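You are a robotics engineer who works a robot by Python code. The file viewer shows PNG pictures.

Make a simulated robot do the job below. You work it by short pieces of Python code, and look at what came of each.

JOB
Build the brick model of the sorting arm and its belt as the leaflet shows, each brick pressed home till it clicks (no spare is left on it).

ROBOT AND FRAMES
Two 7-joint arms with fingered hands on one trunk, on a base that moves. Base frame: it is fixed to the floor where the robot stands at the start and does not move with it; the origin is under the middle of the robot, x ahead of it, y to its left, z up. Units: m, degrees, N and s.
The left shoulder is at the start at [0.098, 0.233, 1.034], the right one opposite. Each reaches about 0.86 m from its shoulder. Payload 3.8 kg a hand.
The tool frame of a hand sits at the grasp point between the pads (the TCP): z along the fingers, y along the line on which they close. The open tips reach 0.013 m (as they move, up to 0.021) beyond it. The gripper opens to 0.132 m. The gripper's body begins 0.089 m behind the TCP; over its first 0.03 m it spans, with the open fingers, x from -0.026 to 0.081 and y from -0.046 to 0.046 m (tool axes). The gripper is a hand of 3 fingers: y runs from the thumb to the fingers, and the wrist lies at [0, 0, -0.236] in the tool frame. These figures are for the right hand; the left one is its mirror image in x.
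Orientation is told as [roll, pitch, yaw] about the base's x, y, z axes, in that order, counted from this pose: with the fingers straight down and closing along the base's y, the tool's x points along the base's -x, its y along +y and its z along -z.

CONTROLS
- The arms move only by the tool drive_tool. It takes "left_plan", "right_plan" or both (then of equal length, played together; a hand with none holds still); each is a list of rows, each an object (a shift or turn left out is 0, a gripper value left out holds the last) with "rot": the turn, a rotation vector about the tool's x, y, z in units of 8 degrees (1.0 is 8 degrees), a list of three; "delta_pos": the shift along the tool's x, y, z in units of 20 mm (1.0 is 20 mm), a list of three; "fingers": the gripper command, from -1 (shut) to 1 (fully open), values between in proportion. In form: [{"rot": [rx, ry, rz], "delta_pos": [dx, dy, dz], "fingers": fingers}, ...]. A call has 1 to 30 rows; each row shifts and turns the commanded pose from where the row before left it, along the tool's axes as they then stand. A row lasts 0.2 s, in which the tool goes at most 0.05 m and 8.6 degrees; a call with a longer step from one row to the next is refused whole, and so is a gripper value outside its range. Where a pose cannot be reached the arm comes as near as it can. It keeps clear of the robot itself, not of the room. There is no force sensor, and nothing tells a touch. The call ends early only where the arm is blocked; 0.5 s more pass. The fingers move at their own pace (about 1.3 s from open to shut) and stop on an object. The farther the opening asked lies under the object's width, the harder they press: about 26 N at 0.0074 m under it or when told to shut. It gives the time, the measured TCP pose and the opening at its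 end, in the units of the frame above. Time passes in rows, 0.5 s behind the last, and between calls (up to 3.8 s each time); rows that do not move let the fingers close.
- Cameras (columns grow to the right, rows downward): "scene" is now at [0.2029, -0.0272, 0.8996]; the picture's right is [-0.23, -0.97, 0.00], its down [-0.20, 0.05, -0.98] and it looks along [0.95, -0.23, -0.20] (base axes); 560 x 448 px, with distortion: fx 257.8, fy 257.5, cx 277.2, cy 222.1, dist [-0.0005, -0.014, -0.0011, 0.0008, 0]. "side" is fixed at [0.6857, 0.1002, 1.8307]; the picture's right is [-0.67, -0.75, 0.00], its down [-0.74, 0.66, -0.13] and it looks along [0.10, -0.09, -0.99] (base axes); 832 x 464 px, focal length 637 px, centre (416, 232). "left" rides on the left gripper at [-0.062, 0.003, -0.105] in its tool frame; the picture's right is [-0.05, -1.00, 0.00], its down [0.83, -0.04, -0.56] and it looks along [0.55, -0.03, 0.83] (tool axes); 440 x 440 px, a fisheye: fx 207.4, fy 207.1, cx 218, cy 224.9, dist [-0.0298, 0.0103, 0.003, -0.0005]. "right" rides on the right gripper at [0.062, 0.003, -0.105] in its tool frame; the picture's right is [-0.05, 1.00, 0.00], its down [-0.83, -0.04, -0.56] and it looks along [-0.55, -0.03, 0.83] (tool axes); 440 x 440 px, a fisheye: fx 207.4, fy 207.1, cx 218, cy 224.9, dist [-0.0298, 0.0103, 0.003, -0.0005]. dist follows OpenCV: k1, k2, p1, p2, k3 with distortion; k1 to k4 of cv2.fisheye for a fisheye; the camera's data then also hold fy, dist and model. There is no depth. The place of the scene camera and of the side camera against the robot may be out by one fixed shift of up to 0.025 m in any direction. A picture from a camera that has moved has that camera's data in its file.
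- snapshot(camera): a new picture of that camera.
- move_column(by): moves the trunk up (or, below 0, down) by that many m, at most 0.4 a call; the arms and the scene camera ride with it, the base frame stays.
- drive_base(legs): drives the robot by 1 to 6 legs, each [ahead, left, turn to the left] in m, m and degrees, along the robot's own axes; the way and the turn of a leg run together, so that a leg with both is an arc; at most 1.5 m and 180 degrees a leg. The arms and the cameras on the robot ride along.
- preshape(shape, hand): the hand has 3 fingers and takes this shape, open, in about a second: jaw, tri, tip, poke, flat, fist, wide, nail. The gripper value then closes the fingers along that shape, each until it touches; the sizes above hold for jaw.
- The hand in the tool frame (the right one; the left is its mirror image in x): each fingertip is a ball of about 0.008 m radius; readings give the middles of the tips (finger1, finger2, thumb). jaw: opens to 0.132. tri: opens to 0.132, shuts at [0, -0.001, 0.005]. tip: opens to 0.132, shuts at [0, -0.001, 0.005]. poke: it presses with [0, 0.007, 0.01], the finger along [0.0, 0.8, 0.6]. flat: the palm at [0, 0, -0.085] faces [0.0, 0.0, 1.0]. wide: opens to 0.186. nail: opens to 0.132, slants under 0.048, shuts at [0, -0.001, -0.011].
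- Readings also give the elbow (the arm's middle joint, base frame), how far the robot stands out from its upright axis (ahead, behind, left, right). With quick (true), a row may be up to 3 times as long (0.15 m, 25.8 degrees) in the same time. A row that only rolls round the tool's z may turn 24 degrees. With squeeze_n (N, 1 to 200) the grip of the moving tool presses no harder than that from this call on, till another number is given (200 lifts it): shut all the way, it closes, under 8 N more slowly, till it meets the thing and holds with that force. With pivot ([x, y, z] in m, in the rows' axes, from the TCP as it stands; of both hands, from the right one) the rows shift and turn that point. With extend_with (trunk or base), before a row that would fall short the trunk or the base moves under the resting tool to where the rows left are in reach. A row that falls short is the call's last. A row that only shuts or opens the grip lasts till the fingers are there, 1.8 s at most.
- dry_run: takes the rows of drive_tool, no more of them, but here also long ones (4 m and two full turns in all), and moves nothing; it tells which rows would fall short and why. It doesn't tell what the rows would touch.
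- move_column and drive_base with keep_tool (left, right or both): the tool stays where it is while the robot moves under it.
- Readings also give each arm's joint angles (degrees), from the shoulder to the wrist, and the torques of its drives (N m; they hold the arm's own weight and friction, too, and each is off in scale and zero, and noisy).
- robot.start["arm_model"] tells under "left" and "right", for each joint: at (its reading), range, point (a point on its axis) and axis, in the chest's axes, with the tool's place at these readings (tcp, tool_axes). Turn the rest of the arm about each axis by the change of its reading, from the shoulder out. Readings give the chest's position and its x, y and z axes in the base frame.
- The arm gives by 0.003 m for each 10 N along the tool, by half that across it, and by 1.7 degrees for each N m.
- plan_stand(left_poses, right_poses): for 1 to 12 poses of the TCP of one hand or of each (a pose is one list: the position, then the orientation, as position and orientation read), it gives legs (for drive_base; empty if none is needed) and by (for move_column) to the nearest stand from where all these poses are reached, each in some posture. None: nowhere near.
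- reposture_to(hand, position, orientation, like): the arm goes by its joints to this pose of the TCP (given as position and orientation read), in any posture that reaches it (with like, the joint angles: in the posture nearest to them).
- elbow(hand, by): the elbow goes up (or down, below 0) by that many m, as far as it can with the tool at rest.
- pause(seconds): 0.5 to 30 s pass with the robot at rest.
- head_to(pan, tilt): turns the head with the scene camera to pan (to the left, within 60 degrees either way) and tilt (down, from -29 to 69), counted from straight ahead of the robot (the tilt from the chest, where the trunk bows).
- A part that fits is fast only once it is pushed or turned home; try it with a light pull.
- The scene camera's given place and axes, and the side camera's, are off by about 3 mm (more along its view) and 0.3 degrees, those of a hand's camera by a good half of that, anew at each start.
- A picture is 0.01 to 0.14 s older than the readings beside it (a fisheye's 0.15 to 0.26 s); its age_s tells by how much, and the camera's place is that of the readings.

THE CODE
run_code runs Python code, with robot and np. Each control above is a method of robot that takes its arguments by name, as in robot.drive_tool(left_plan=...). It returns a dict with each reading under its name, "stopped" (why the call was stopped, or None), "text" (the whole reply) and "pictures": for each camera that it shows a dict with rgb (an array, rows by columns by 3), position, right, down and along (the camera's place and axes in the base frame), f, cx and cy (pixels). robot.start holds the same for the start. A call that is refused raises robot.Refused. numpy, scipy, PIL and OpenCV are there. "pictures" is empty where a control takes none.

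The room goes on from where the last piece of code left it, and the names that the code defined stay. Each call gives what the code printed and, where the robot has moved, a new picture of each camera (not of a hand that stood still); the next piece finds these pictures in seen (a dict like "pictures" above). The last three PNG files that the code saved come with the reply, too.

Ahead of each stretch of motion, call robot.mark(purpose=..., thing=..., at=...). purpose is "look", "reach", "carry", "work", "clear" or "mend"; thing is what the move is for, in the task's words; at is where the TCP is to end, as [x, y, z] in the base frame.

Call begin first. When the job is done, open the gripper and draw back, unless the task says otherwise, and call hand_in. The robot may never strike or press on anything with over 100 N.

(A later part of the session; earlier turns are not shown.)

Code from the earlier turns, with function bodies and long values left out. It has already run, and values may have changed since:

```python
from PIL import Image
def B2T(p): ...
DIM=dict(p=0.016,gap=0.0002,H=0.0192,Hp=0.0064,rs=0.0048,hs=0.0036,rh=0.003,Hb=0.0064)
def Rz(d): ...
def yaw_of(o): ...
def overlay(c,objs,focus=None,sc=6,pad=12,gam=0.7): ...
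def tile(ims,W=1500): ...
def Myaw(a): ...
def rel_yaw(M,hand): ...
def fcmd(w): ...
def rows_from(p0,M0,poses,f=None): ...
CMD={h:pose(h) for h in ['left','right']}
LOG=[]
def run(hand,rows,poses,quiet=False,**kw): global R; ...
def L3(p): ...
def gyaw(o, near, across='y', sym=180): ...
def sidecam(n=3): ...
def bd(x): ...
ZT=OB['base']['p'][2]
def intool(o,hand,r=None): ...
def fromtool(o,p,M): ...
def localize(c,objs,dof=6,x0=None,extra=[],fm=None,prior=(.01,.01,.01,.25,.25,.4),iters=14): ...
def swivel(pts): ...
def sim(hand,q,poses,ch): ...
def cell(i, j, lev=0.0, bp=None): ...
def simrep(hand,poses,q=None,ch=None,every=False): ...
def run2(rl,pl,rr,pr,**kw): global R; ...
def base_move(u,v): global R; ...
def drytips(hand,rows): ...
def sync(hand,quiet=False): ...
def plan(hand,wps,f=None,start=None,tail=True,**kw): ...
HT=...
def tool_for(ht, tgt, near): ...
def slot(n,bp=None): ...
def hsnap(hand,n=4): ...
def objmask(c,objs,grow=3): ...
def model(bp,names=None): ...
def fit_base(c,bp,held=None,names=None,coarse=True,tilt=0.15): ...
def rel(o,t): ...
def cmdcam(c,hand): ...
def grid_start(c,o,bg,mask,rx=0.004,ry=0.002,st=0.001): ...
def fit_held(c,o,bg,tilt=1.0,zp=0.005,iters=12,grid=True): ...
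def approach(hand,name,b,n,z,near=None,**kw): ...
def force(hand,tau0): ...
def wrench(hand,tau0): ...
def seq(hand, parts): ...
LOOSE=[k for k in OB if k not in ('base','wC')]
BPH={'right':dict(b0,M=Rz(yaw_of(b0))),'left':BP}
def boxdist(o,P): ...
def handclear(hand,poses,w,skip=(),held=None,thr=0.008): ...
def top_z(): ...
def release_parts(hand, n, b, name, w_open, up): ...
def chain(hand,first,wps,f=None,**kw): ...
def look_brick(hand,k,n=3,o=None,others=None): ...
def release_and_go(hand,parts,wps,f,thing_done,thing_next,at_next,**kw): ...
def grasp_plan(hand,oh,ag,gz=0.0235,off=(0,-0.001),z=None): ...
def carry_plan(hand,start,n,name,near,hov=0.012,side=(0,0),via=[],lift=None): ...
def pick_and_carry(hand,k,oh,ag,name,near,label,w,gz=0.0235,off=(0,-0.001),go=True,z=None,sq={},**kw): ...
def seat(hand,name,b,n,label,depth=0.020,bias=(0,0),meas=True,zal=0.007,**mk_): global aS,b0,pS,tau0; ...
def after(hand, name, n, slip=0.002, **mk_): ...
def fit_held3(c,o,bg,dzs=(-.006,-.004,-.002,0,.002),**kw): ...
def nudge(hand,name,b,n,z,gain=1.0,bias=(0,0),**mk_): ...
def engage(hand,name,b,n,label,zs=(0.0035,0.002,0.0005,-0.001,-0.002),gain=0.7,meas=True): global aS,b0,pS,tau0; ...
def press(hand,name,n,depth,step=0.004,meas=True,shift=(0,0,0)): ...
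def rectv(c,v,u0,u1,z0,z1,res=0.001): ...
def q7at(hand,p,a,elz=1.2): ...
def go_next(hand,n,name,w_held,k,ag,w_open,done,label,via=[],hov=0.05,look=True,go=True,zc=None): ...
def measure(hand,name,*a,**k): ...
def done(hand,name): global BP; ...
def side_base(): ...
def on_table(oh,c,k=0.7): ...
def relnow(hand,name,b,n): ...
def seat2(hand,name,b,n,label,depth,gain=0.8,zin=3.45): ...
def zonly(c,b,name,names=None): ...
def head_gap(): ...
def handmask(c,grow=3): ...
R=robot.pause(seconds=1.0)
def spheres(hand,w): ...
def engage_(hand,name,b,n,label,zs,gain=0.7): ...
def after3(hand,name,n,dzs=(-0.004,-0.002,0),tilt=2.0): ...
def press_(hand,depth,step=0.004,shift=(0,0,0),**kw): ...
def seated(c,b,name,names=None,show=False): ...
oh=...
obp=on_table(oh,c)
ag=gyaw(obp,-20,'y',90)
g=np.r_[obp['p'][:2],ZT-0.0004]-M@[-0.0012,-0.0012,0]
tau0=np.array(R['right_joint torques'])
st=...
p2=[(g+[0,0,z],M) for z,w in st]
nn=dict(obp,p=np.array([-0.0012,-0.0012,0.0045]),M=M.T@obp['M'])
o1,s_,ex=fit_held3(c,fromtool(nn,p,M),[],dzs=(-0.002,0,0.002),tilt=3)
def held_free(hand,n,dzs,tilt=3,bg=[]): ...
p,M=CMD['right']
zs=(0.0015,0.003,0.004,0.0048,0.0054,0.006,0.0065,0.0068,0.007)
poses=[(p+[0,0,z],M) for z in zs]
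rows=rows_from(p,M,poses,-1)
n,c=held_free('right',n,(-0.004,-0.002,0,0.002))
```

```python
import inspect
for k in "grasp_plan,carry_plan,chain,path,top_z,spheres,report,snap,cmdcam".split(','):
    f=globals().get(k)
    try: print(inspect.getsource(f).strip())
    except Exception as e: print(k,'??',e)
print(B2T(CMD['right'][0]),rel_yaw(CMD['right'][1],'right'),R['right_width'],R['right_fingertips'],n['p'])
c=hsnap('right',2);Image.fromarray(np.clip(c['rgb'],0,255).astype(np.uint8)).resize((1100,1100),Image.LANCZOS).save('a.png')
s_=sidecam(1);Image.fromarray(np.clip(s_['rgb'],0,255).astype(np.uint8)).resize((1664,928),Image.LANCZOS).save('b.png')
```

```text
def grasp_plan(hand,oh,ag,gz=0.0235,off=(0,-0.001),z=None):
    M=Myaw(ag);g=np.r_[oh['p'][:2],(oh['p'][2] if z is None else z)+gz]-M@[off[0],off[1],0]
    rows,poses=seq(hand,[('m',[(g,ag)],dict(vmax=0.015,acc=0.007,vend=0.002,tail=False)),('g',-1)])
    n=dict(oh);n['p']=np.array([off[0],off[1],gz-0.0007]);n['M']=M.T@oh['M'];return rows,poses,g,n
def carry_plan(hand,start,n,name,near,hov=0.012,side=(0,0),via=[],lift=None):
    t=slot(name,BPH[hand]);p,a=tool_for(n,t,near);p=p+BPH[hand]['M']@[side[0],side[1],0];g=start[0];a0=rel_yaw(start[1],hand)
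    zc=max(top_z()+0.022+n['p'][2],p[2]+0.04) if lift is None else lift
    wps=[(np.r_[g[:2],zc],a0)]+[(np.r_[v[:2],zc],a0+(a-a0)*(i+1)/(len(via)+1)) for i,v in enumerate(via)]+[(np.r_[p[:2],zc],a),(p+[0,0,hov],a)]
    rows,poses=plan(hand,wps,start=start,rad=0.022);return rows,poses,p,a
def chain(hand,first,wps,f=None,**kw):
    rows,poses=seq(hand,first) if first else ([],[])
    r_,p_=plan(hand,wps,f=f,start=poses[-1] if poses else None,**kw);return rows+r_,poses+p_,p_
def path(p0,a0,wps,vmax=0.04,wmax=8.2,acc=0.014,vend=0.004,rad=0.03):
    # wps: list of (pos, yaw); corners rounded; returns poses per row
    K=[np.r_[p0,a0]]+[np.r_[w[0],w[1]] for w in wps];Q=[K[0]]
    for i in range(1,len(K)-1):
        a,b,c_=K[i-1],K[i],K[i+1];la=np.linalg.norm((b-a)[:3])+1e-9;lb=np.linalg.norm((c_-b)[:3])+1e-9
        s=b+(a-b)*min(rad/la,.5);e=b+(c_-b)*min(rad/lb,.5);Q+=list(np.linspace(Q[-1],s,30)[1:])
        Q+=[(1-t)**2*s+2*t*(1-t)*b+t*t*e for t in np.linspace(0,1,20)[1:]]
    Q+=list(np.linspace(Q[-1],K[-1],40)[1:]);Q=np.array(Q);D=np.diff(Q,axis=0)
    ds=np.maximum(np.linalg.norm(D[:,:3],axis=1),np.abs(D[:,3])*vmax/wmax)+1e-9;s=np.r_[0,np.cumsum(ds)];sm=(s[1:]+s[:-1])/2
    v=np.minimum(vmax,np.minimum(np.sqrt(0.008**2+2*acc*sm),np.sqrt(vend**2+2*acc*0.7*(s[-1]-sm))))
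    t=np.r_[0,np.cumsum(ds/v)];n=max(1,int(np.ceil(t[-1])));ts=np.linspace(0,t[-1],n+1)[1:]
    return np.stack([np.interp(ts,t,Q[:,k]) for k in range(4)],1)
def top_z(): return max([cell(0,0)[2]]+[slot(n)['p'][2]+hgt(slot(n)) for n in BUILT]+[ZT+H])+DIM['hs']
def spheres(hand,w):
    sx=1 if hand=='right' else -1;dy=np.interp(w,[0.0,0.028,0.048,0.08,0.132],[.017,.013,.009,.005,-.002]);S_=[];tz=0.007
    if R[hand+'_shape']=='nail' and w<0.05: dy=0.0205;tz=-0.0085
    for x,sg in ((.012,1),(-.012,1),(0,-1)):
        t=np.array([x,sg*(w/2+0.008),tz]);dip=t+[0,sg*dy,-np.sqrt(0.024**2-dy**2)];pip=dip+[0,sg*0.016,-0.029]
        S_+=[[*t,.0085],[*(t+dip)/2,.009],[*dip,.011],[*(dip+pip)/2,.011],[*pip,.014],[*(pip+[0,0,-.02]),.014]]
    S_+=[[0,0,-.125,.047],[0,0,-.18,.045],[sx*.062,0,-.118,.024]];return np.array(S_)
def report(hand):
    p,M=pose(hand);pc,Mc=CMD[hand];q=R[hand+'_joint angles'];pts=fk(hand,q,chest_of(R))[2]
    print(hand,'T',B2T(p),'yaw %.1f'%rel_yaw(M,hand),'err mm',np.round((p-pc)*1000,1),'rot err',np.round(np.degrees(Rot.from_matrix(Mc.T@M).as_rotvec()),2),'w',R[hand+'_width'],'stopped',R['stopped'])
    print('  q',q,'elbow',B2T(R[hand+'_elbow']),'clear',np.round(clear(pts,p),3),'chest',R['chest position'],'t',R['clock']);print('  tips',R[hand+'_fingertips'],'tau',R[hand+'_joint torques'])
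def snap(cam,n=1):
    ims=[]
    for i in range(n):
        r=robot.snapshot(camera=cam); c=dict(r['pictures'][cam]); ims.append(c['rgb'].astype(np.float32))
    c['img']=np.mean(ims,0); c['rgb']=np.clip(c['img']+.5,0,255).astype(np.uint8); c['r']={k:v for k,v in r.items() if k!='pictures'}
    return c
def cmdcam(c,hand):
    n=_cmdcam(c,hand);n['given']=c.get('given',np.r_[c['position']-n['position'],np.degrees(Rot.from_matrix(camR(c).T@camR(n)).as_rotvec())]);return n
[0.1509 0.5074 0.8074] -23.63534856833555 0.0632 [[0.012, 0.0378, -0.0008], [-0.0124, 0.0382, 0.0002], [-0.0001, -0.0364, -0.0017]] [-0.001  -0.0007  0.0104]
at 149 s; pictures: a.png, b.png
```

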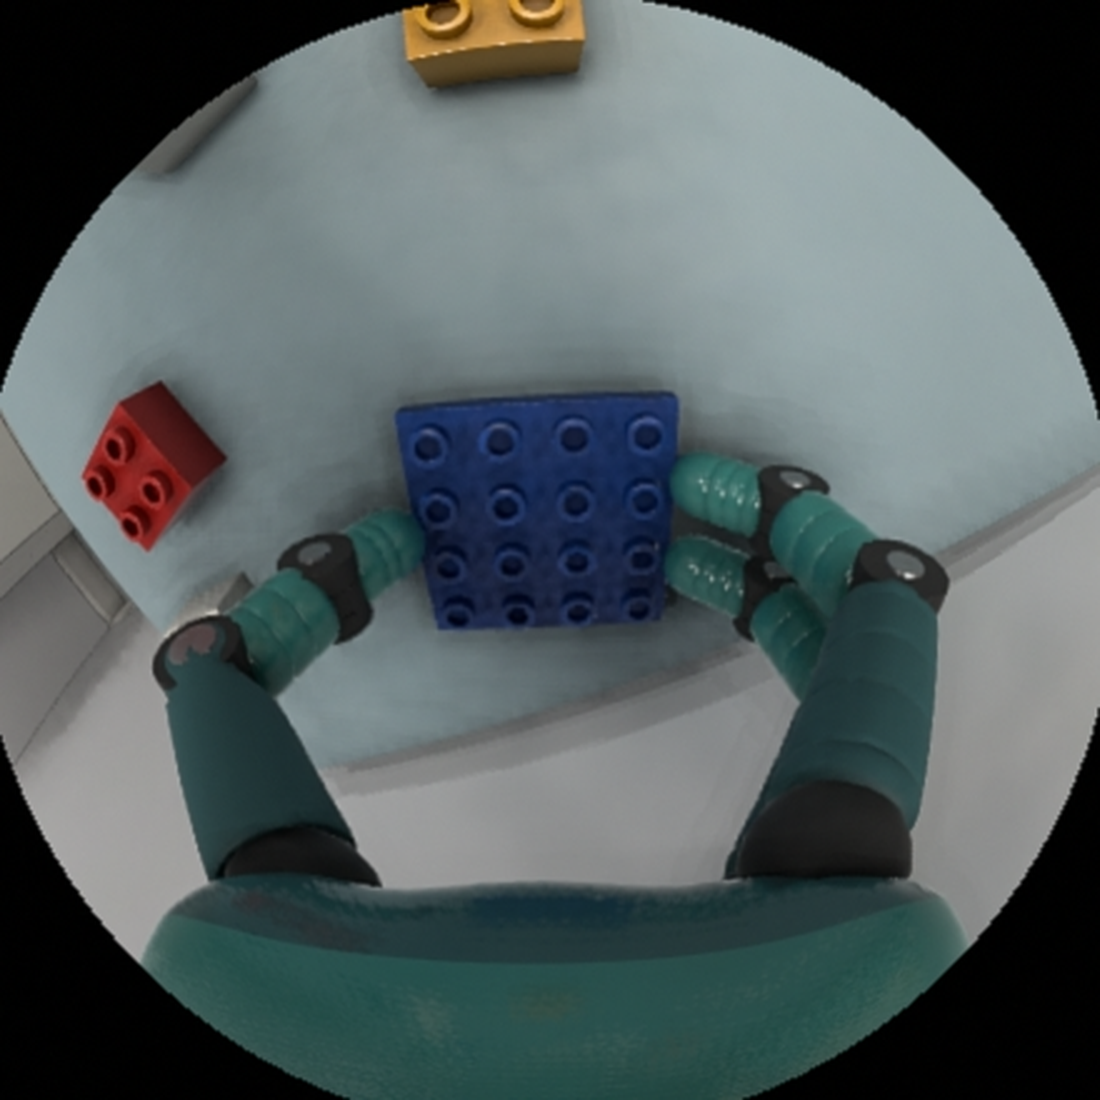

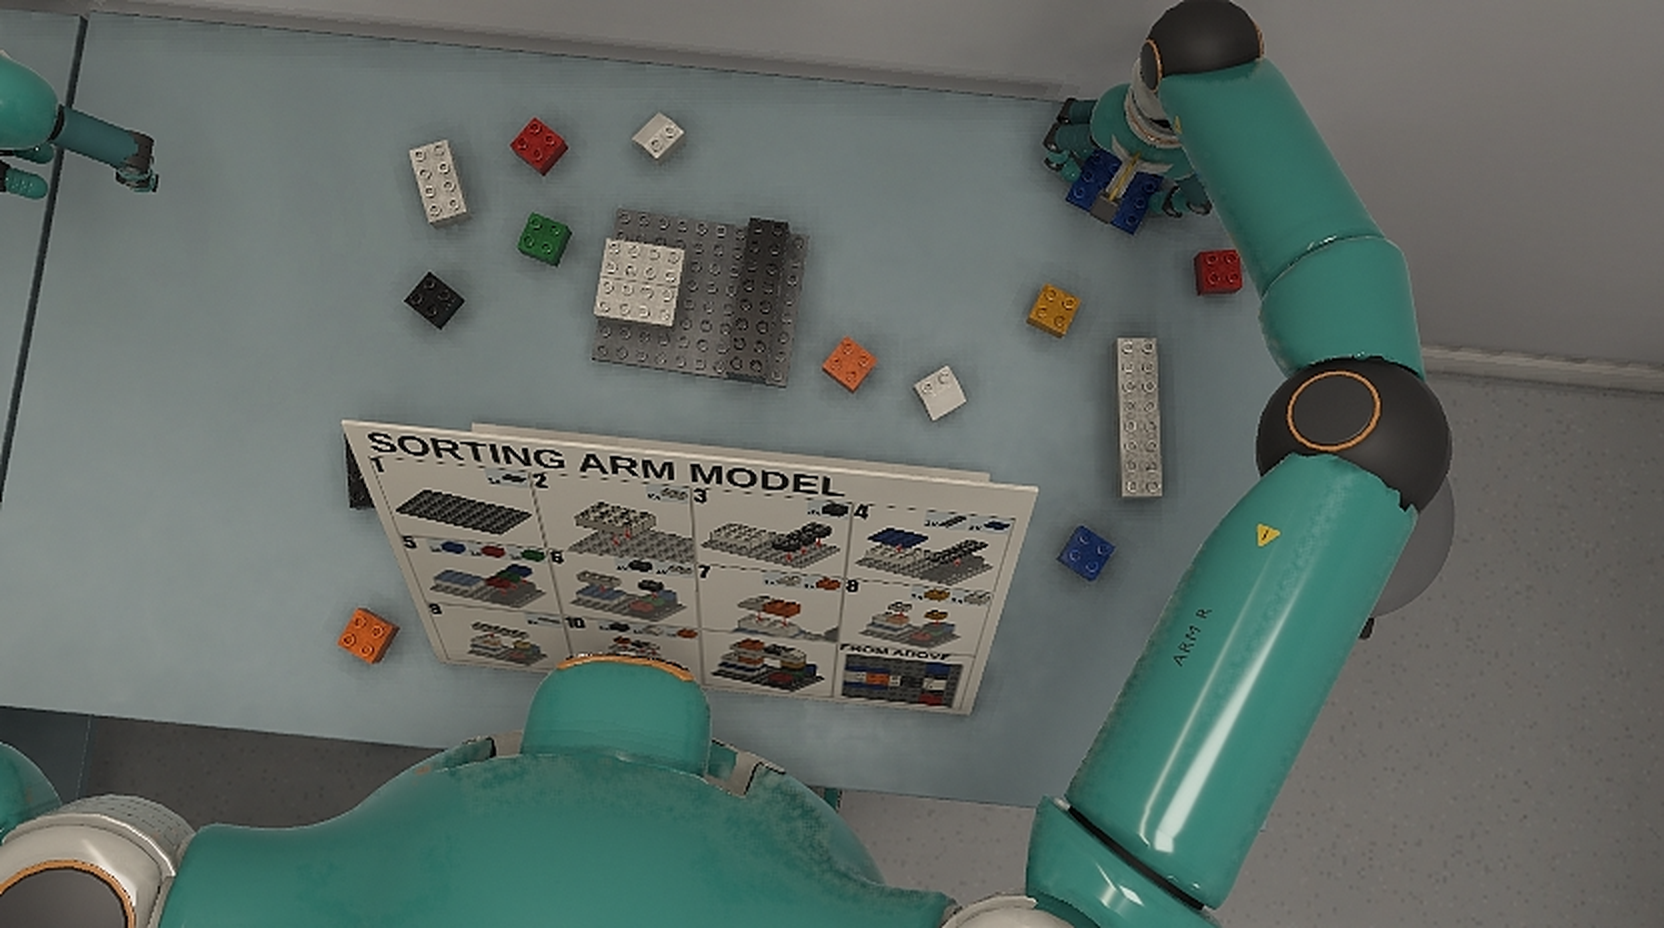

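```python
hand='right';p0,M0=CMD[hand];a0=rel_yaw(M0,hand)
robot.mark(purpose="carry",thing="blue 4x4 plate",at=L3(p0+[0,0,0.012]))
poses=[(p0+[0,0,z],M0) for z in (0.001,0.0025,0.005,0.008,0.011,0.012,0.012)]
run(hand,rows_from(p0,M0,poses),poses)
n1,c=held_free(hand,n,dzs=(0,0.002,0.004,0.006,0.009,0.012))
```

```text
right T [0.152  0.5071 0.8189] yaw -23.5 err mm [ 0.5  1.  -0.5] rot err [ 0.1  -0.   -0.14] w 0.0393 stopped None
  q [100.2, 52.9, -109.3, 57.0, -64.0, 63.6, 131.7] elbow [0.0919 0.2388 1.1769] clear [0.159 0.176 0.303] chest [0.6129, 0.3421, 1.1537] t 151.0
  tips [[0.0118, 0.0257, -0.0112], [-0.0118, 0.0263, -0.0109], [0.0003, -0.031, -0.0116]] tau [16.37, 4.61, 2.63, -1.95, -0.1, 0.04, 0.08]
in tool [-0.85 -1.01 20.55] [0.52 0.04] 0.7
at 152 s; pictures: scene, right, side, a.png
```

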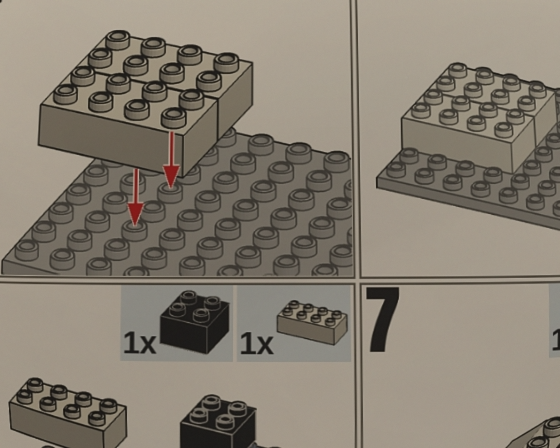

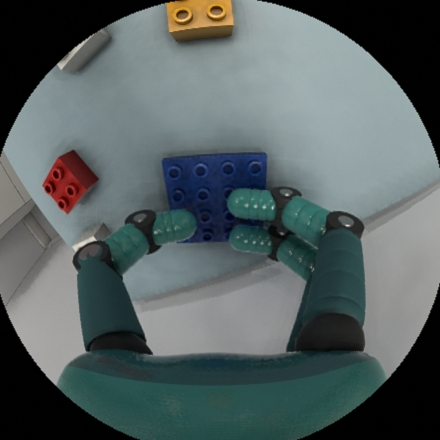

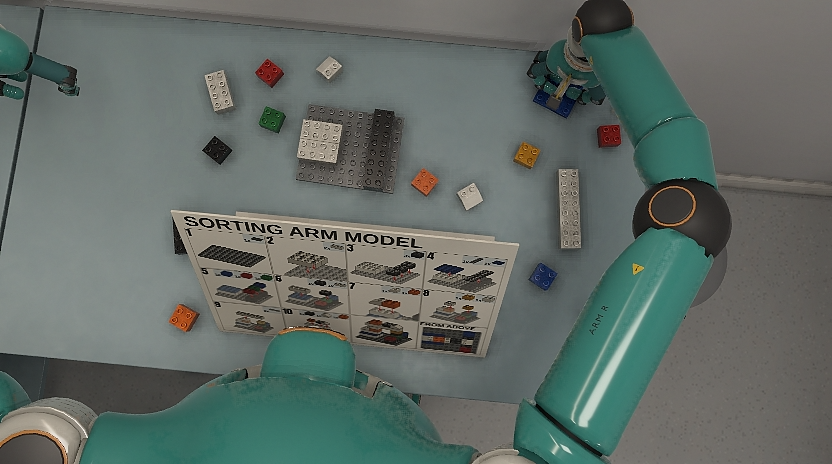

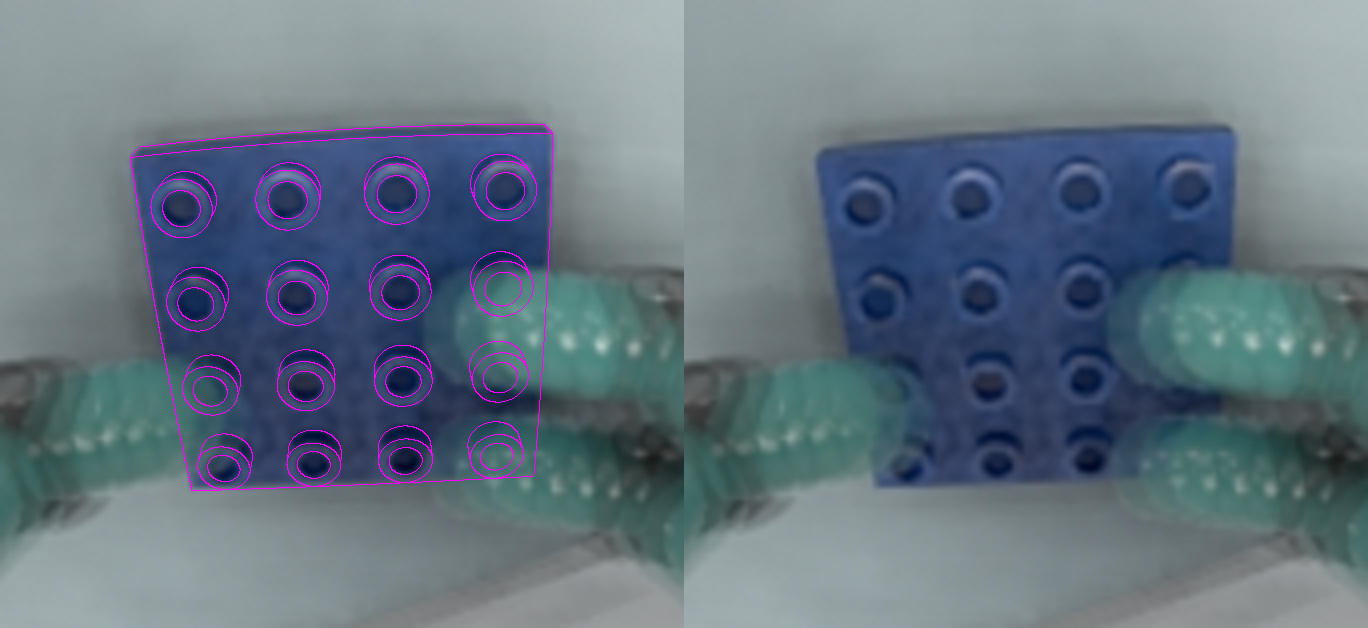

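```python
for i,(h,ps,r) in enumerate(LOG):
    if h=='right' and r['clock']>100:
        t=np.array(r['right_fingertips'])*1000
        print(i,r['clock'],r['right_shape'],'cmd z-ZT %.1f'%((ps[0][2]-ZT)*1000),'read %.1f'%((r['right_position'][2]-ZT)*1000),'T',np.round(B2T(ps[0])[:2],3),'w %.1f'%(r['right_width']*1000),'y',t[:,1],'z',t[:,2])
r=robot.snapshot(camera='right');print({k:r[k] for k in r if k.startswith('right_')})
print(DIM)
```

```text
43 100.5 jaw cmd z-ZT 14.2 read 26.4 T [0.436 0.38 ] w 29.0 y [ 21.3  19.8 -21.8] z [4.2 4.5 2.7]
44 103.4 jaw cmd z-ZT 29.3 read 30.9 T [0.436 0.38 ] w 27.4 y [ 21.   21.3 -21.8] z [4.6 5.1 2.7]
45 104.7 jaw cmd z-ZT 15.8 read 28.7 T [0.436 0.38 ] w 30.3 y [ 20.7  19.4 -21.8] z [2.8 4.  2.7]
46 106.3 jaw cmd z-ZT 27.8 read 29.8 T [0.436 0.38 ] w 46.3 y [ 31.   30.5 -32.9] z [4.9 5.4 3.9]
47 109.4 jaw cmd z-ZT 46.0 read 46.3 T [0.057 0.339] w 44.4 y [ 30.4  30.5 -30.9] z [6.  5.4 3.7]
48 110.7 jaw cmd z-ZT 12.5 read 15.1 T [0.057 0.338] w 45.0 y [ 30.4  30.5 -30.9] z [6.  5.4 3.7]
49 112.8 jaw cmd z-ZT 32.5 read 34.2 T [0.057 0.338] w 3.0 y [11.  11.8 -8.2] z [4.6 5.1 4.2]
50 115.1 jaw cmd z-ZT 12.0 read 16.1 T [0.058 0.338] w 29.5 y [ 21.9  22.3 -23.6] z [5.  5.4 4. ]
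51 117.5 jaw cmd z-ZT 30.0 read 29.7 T [0.058 0.338] w 0.1 y [ 4.8  5.6 -6.4] z [6.1 5.3 4.6]
52 118.6 jaw cmd z-ZT 53.0 read 52.1 T [0.057 0.338] w 0.1 y [ 2.9  2.9 -3.5] z [4.3 3.9 3.1]
53 121.4 nail cmd z-ZT 45.0 read 45.2 T [0.057 0.338] w 46.9 y [ 28.   28.  -35.6] z [-10.4 -10.6  -4.9]
54 125.2 nail cmd z-ZT -0.9 read -0.5 T [0.049 0.337] w 27.2 y [ 20.4  21.3 -23.9] z [-10.4 -11.1 -12.1]
55 126.7 nail cmd z-ZT -4.4 read -1.7 T [0.049 0.337] w 27.5 y [ 20.4  19.9 -24.5] z [-10.4 -10.8 -12.9]
56 127.8 nail cmd z-ZT 13.6 read 12.8 T [0.049 0.337] w 24.7 y [ 19.1  18.9 -22.3] z [-10.4 -11.1 -11.7]
57 133.2 nail cmd z-ZT 35.0 read 35.8 T [0.438 0.38 ] w 24.1 y [ 19.1  18.9 -22.3] z [-10.4 -11.1 -11.7]
58 133.9 nail cmd z-ZT 31.6 read 33.9 T [0.438 0.378] w 24.3 y [ 19.1  18.9 -22.3] z [-10.4 -11.1 -11.7]
59 135.4 nail cmd z-ZT 23.4 read 29.4 T [0.437 0.378] w 25.6 y [ 18.9  19.6 -23.1] z [-11.3 -11.4 -13.8]
60 136.5 nail cmd z-ZT 9.1 read 25.7 T [0.437 0.378] w 27.4 y [ 18.6  17.3 -25.2] z [-12.1 -13.8 -12.6]
61 139.1 nail cmd z-ZT 75.2 read 76.2 T [0.437 0.378] w 52.7 y [ 34.2  34.5 -35.7] z [-7.  -8.1 -8.9]
62 141.0 nail cmd z-ZT 75.2 read 75.7 T [0.26 0.46] w 58.3 y [ 37.5  37.4 -39.1] z [-2.4 -4.2 -5.5]
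63 142.6 nail cmd z-ZT 40.0 read 39.6 T [0.15  0.509] w 69.7 y [ 42.4  43.  -43.6] z [3.9 4.2 2.5]
64 145.7 nail cmd z-ZT 1.5 read 12.1 T [0.151 0.507] w 66.6 y [ 40.7  39.2 -40.6] z [ 1.8  1.3 -0.3]
65 147.0 nail cmd z-ZT 1.9 read 10.0 T [0.151 0.507] w 64.5 y [ 37.8  37.6 -36.7] z [-0.8  1.1 -0.9]
66 149.1 nail cmd z-ZT 8.9 read 9.0 T [0.151 0.507] w 63.2 y [ 37.8  38.2 -36.4] z [-0.8  0.2 -1.7]
67 151.0 nail cmd z-ZT 20.9 read 20.4 T [0.151 0.507] w 39.3 y [ 25.7  26.3 -31. ] z [-11.2 -10.9 -11.6]
{}
{'p': 0.016, 'gap': 0.0003, 'H': 0.0192, 'Hp': 0.0064, 'rs': 0.0047, 'hs': 0.004, 'rh': 0.0029, 'Hb': 0.0064, 'dh': 0.004}
at 152 s; pictures: none, as the robot has not moved
```

```python
hand='right';p0,M0=CMD[hand];obp=fromtool(n1,p0,M0);obp=dict(obp,M=Rz(yaw_of(obp)))
ag=gyaw(obp,-23,'y',90)+45;print('ag',ag,B2T(obp['p']))
M=Myaw(ag);g=np.r_[obp['p'][:2],ZT+0.0045]-M@[0,-0.0071,0]
rows,poses=plan(hand,[(g+[0,0,0.0095],ag)],f=fcmd(0.043))
simrep(hand,poses);handclear(hand,poses,0.043,skip=['bpl'])
robot.mark(purpose="mend",thing="blue 4x4 plate",at=L3(g));run(hand,rows,poses)
o=obp;nn=dict(o,p=CMD[hand][1].T@(o['p']-CMD[hand][0]),M=CMD[hand][1].T@o['M']);print(np.round(nn['p']*1000,2))
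n2,c=held_free(hand,nn,dzs=(-0.001,0.001),tilt=0.3)
print('plate yaw in tool',gyaw(fromtool(n2,*CMD[hand]),-23,'y',90)+45-ag)
```

```text
ag 21.545639904373616 [0.1497 0.5078 0.7989]
right 10 rows; min clear [156. 172. 301.] end [156. 172. 301.] max e 0.0 end elbow [0.0894 0.2385 1.1667] swivel 31 q [  98.   53. -105.   57.  -68.   65.   88.] margin [70. 76. 38. 55. 96. 50. 44.]
  hand clear mm: {'wall': np.float64(29.4)}
right T [0.157  0.5031 0.813 ] yaw 21.5 err mm [-1.   2.   0.5] rot err [ 0.   -0.1   0.04] w 0.0426 stopped None
  q [97.7, 53.5, -104.6, 58.6, -68.6, 64.3, 89.1] elbow [0.086  0.2365 1.1673] clear [0.158 0.173 0.298] chest [0.6129, 0.3421, 1.1538] t 154.9
  tips [[0.0119, 0.0306, -0.0107], [-0.0117, 0.03, -0.0112], [-0.0004, -0.0292, -0.0116]] tau [16.88, 4.65, 2.99, -1.63, 0.0, 0.13, 0.0]
[ 0.   -7.1  13.65]
in tool [-0.49 -6.88 13.59] [-0.09  0.44] 0.7
plate yaw in tool 0.16457459534143482
at 155 s; pictures: scene, right, side, a.png
```

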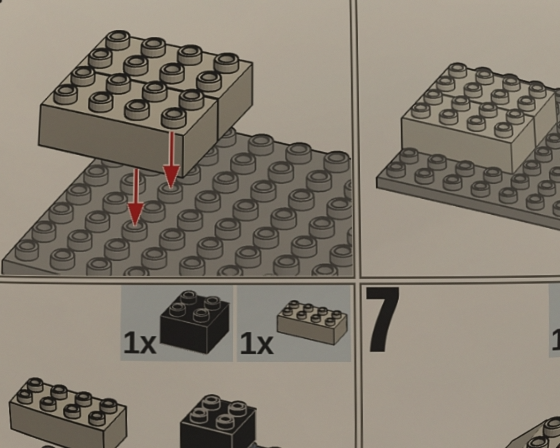

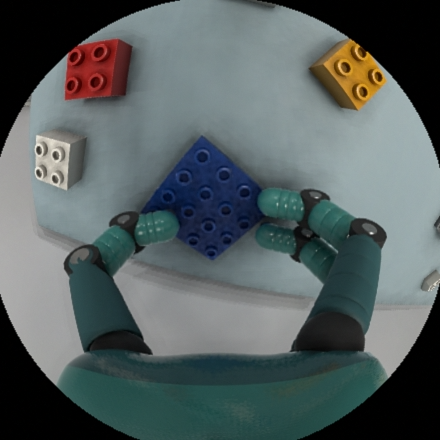

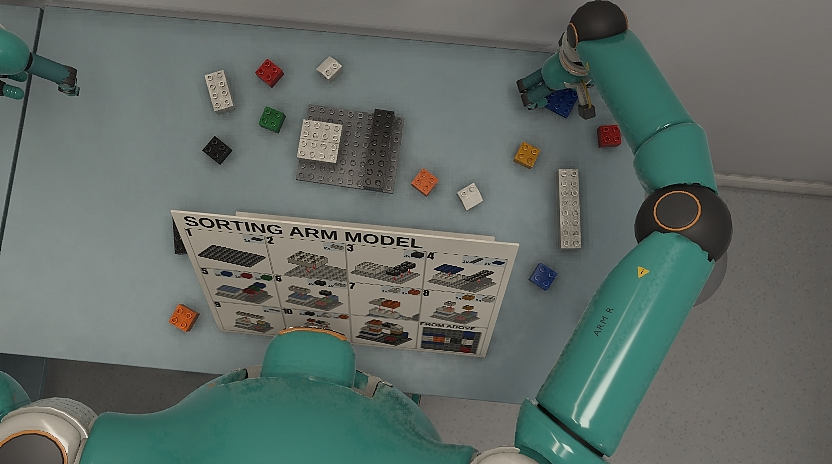

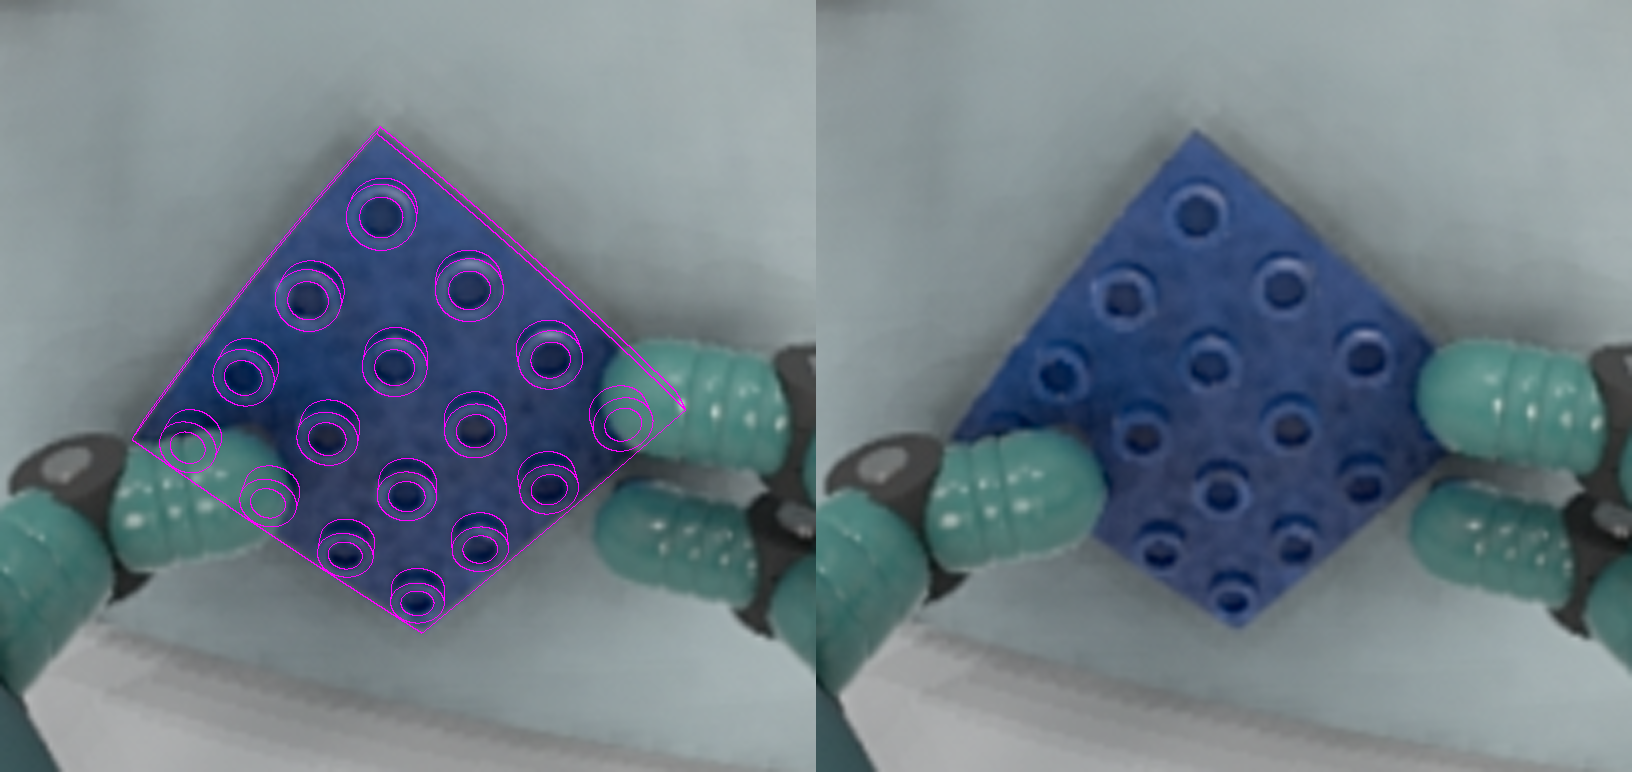

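```python
obp=fromtool(n2,*CMD[hand]);M=Myaw(ag);g=np.r_[obp['p'][:2],ZT+0.0042]-M@[0,-0.0061,0]
tau0=np.array(R['right_joint torques'])
rows,poses=seq(hand,[('m',[(g,ag)],dict(vmax=0.005,acc=0.005,vend=0.002)),('g',-1)])
robot.mark(purpose="reach",thing="blue 4x4 plate",at=L3(g));run(hand,rows,poses,squeeze_n=5);print(wrench(hand,tau0))
nn=dict(obp,p=np.array([0,-0.0061,0.005]),M=M.T@obp['M'])
n3,c=held_free(hand,nn,dzs=(-0.001,0.001),tilt=1)
```

```text
right T [0.1563 0.5055 0.8042] yaw 21.4 err mm [0.1 0.7 1.5] rot err [ 0.1  -0.2   0.14] w 0.0364 stopped None
  q [96.9, 52.6, -104.5, 57.3, -68.6, 63.9, 88.7] elbow [0.0891 0.2385 1.1617] clear [0.154 0.169 0.3  ] chest [0.6128, 0.3424, 1.1537] t 156.9
  tips [[0.0118, 0.0259, -0.0106], [-0.0122, 0.0259, -0.0101], [0.0002, -0.0277, -0.0119]] tau [14.83, 4.69, 2.24, -2.03, -0.11, 0.0, 0.06]
F(tool) [ 0.8  1.7 -3.8] M [ 0.24 -0.06 -0.06]
in tool [ 0.12 -6.94  6.19] [-0.19  0.25] 0.68
at 157 s; pictures: scene, right, side, a.png
```

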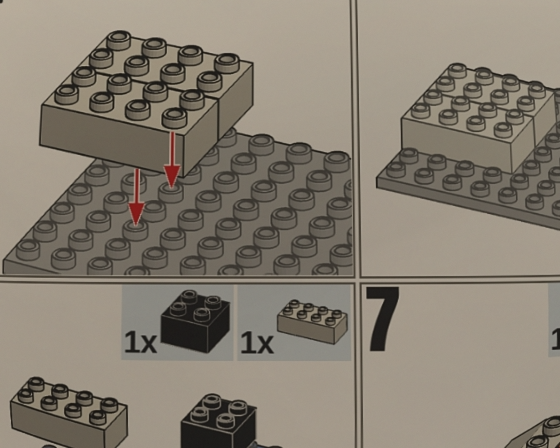

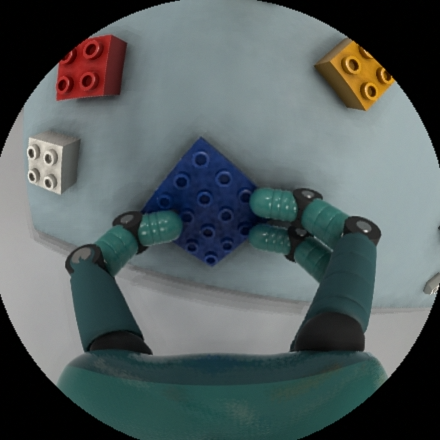

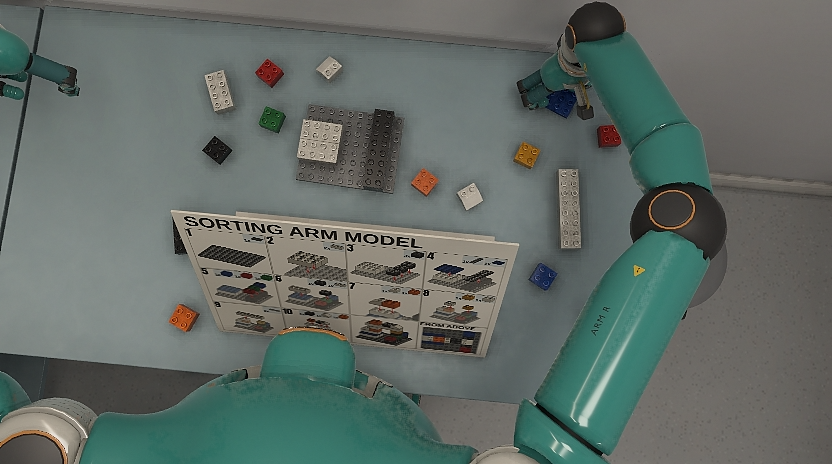

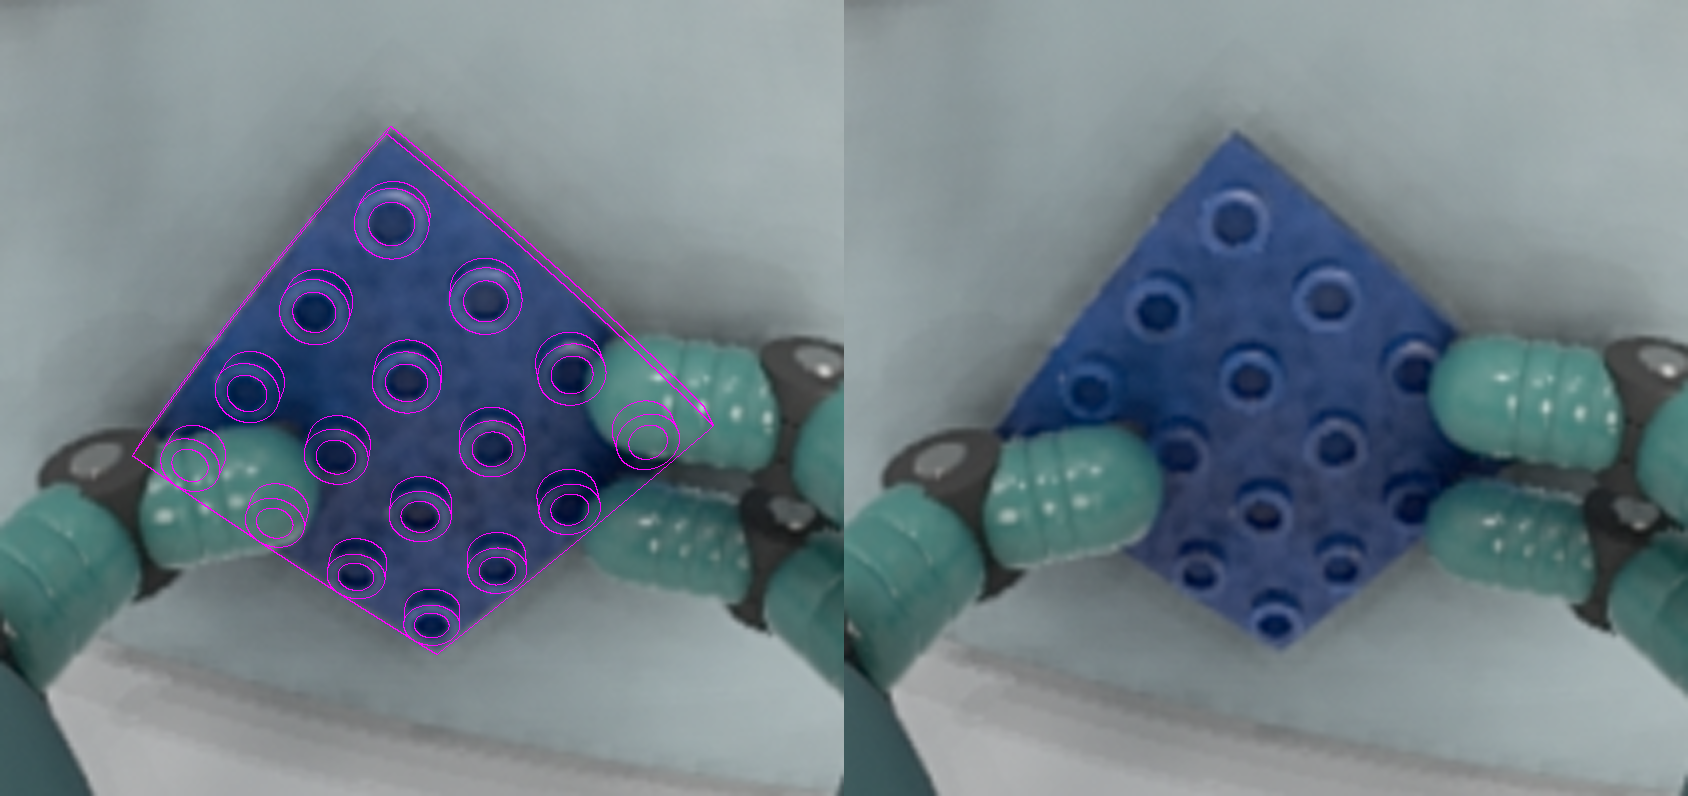

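```python
p0,M0=CMD[hand]
robot.mark(purpose="carry",thing="blue 4x4 plate",at=L3(p0+[0,0,0.013]))
poses=[(p0+[0,0,z],M0) for z in (0.0008,0.0016,0.0026,0.004,0.0065,0.010,0.0125,0.013)]
run(hand,rows_from(p0,M0,poses),poses)
n4,c=held_free(hand,n3,dzs=(0,0.002,0.004,0.008,0.011))
```

```text
right T [0.1559 0.504  0.8167] yaw 21.4 err mm [-1.2  1.5  1. ] rot err [ 0.   -0.1   0.14] w 0.0359 stopped None
  q [97.9, 53.5, -104.4, 58.2, -68.5, 64.8, 88.9] elbow [0.0856 0.2379 1.1713] clear [0.159 0.174 0.3  ] chest [0.6129, 0.3421, 1.1538] t 158.7
  tips [[0.0118, 0.0259, -0.0106], [-0.0122, 0.0259, -0.0101], [0.0002, -0.0277, -0.0119]] tau [17.19, 4.76, 3.8, -1.88, -0.11, 0.06, 0.09]
in tool [ 0.02 -6.73  6.66] [-0.04  0.18] 0.67
at 159 s; pictures: scene, right, side, a.png
```

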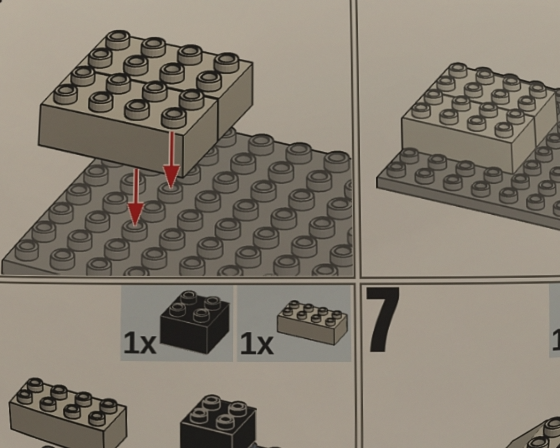

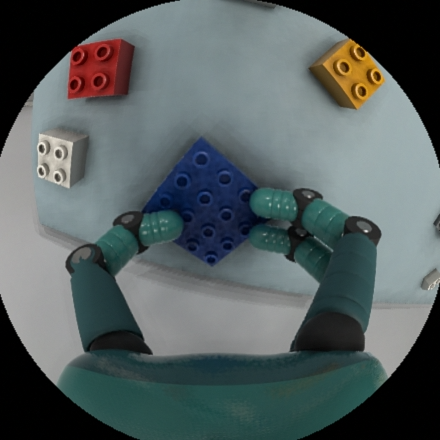

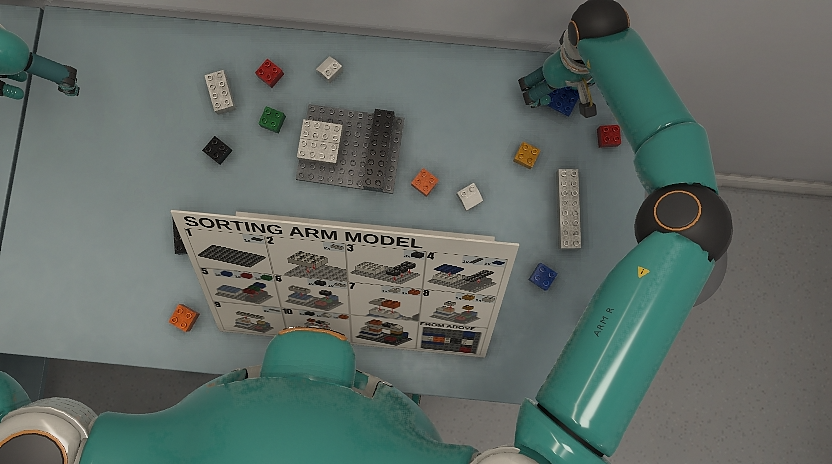

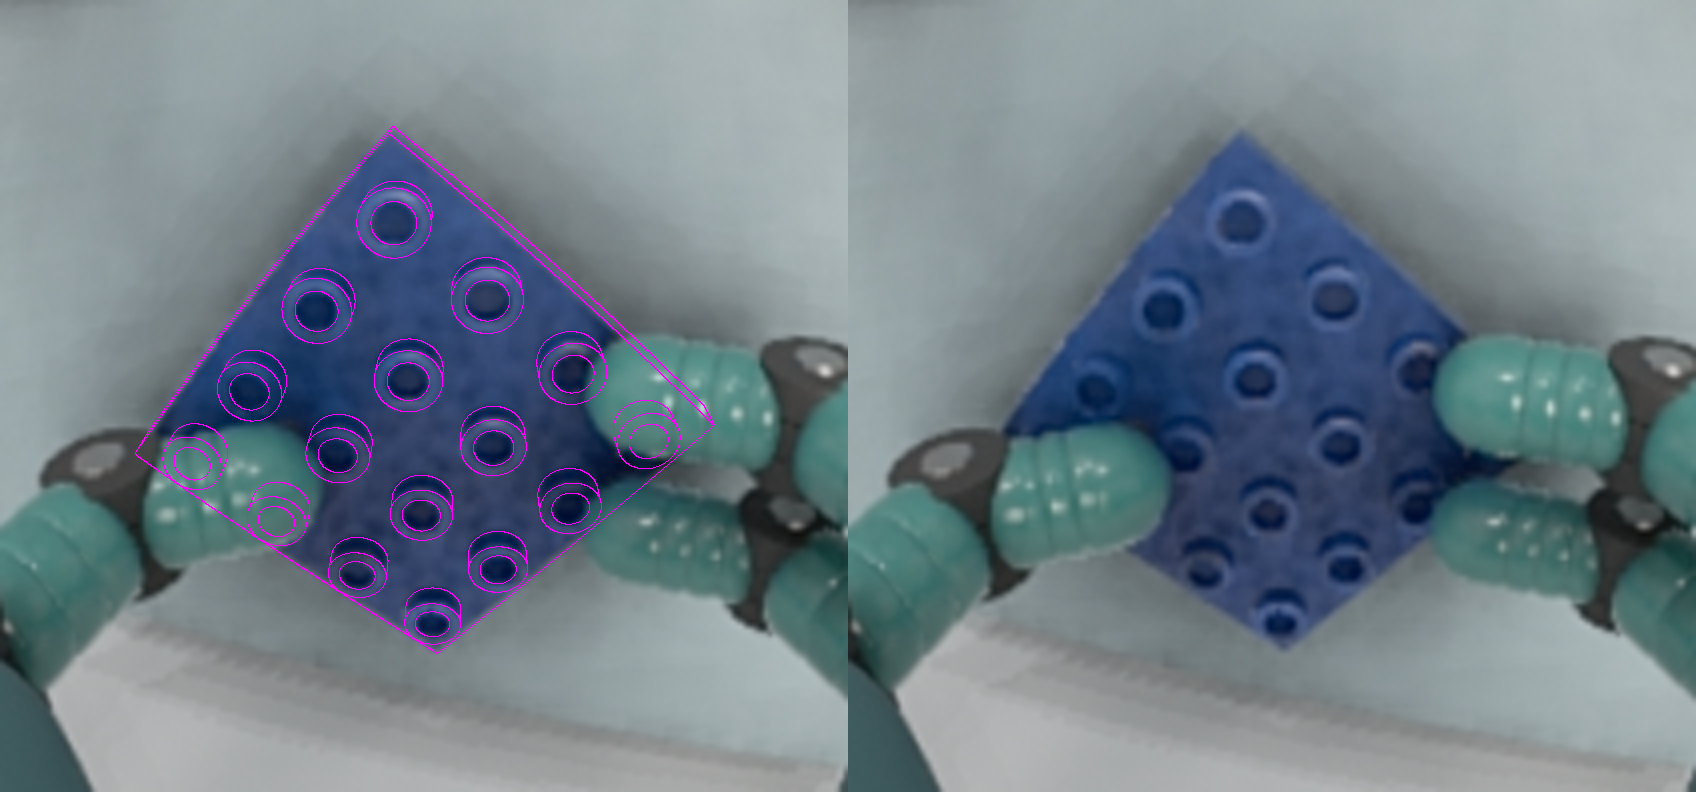

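```python
n=n4;HT[hand]=n;LOOSE.remove('bpl')
t=slot('bp',BPH[hand]);p,a=tool_for(n,t,43);g,M0=CMD[hand];a0=rel_yaw(M0,hand)
zc=top_z()+0.018+n['p'][2]
rows,poses=plan(hand,[(np.r_[g[:2],zc],a0),(np.r_[p[:2],zc],a),(p+[0,0,0.008],a)],rad=0.02,vmax=0.035,acc=0.010)
q,cl_=simrep(hand,poses);c2=handclear(hand,poses,0.036,held=n);print(a,B2T(p),zc-ZT)
if cl_[:2].min()>0.078 and min(c2.values())>0.001:
    robot.mark(purpose="carry",thing="blue 4x4 plate",at=L3(p));run(hand,rows,poses)
    b,n,c=measure(hand,'bp',BPH[hand],tilt=2.0)
```

```text
right 18 rows; min clear [119. 123. 164.] end [119. 123. 164.] max e 0.0 end elbow [0.2849 0.2701 1.1931] swivel 28 q [ 112.   20. -102.   74.  -74.   65.  121.] margin [56. 43. 42. 56. 90. 47. 51.]
  hand clear mm: {'w1': np.float64(3.9), 'w2': np.float64(3.9)}
41.66649865764214 [0.536  0.3802 0.8293] 0.05920968970772589
right T [0.5368 0.38   0.8373] yaw 41.7 err mm [ 0.4  0.7 -0. ] rot err [-0.2   0.2  -0.04] w 0.0359 stopped None
  q [112.4, 20.1, -103.4, 74.1, -73.2, 64.0, 120.3] elbow [0.2866 0.2661 1.1957] clear [0.122 0.125 0.164] chest [0.6142, 0.3428, 1.1548] t 162.4
  tips [[0.0118, 0.0259, -0.0106], [-0.0122, 0.0259, -0.0101], [0.0002, -0.0277, -0.0119]] tau [16.9, 5.21, 3.72, -0.78, -0.21, 0.03, 0.12]
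base-BP mm [ 1.2 -0.  -0.6] yaw 0.20 tilt [-0.25  0.37] ex 0.5
held in tool mm [-0.17 -6.8   6.77] tilt [-0.2   0.24] sd [0.04 0.02 0.05 0.04 0.09 0.08] ex 0.66
held vs slot (mm, yaw, lean) [ 0.81 -0.16  8.55] -0.26 [-0.26  0.42]
at 162 s; pictures: scene, right, side, a.png
```

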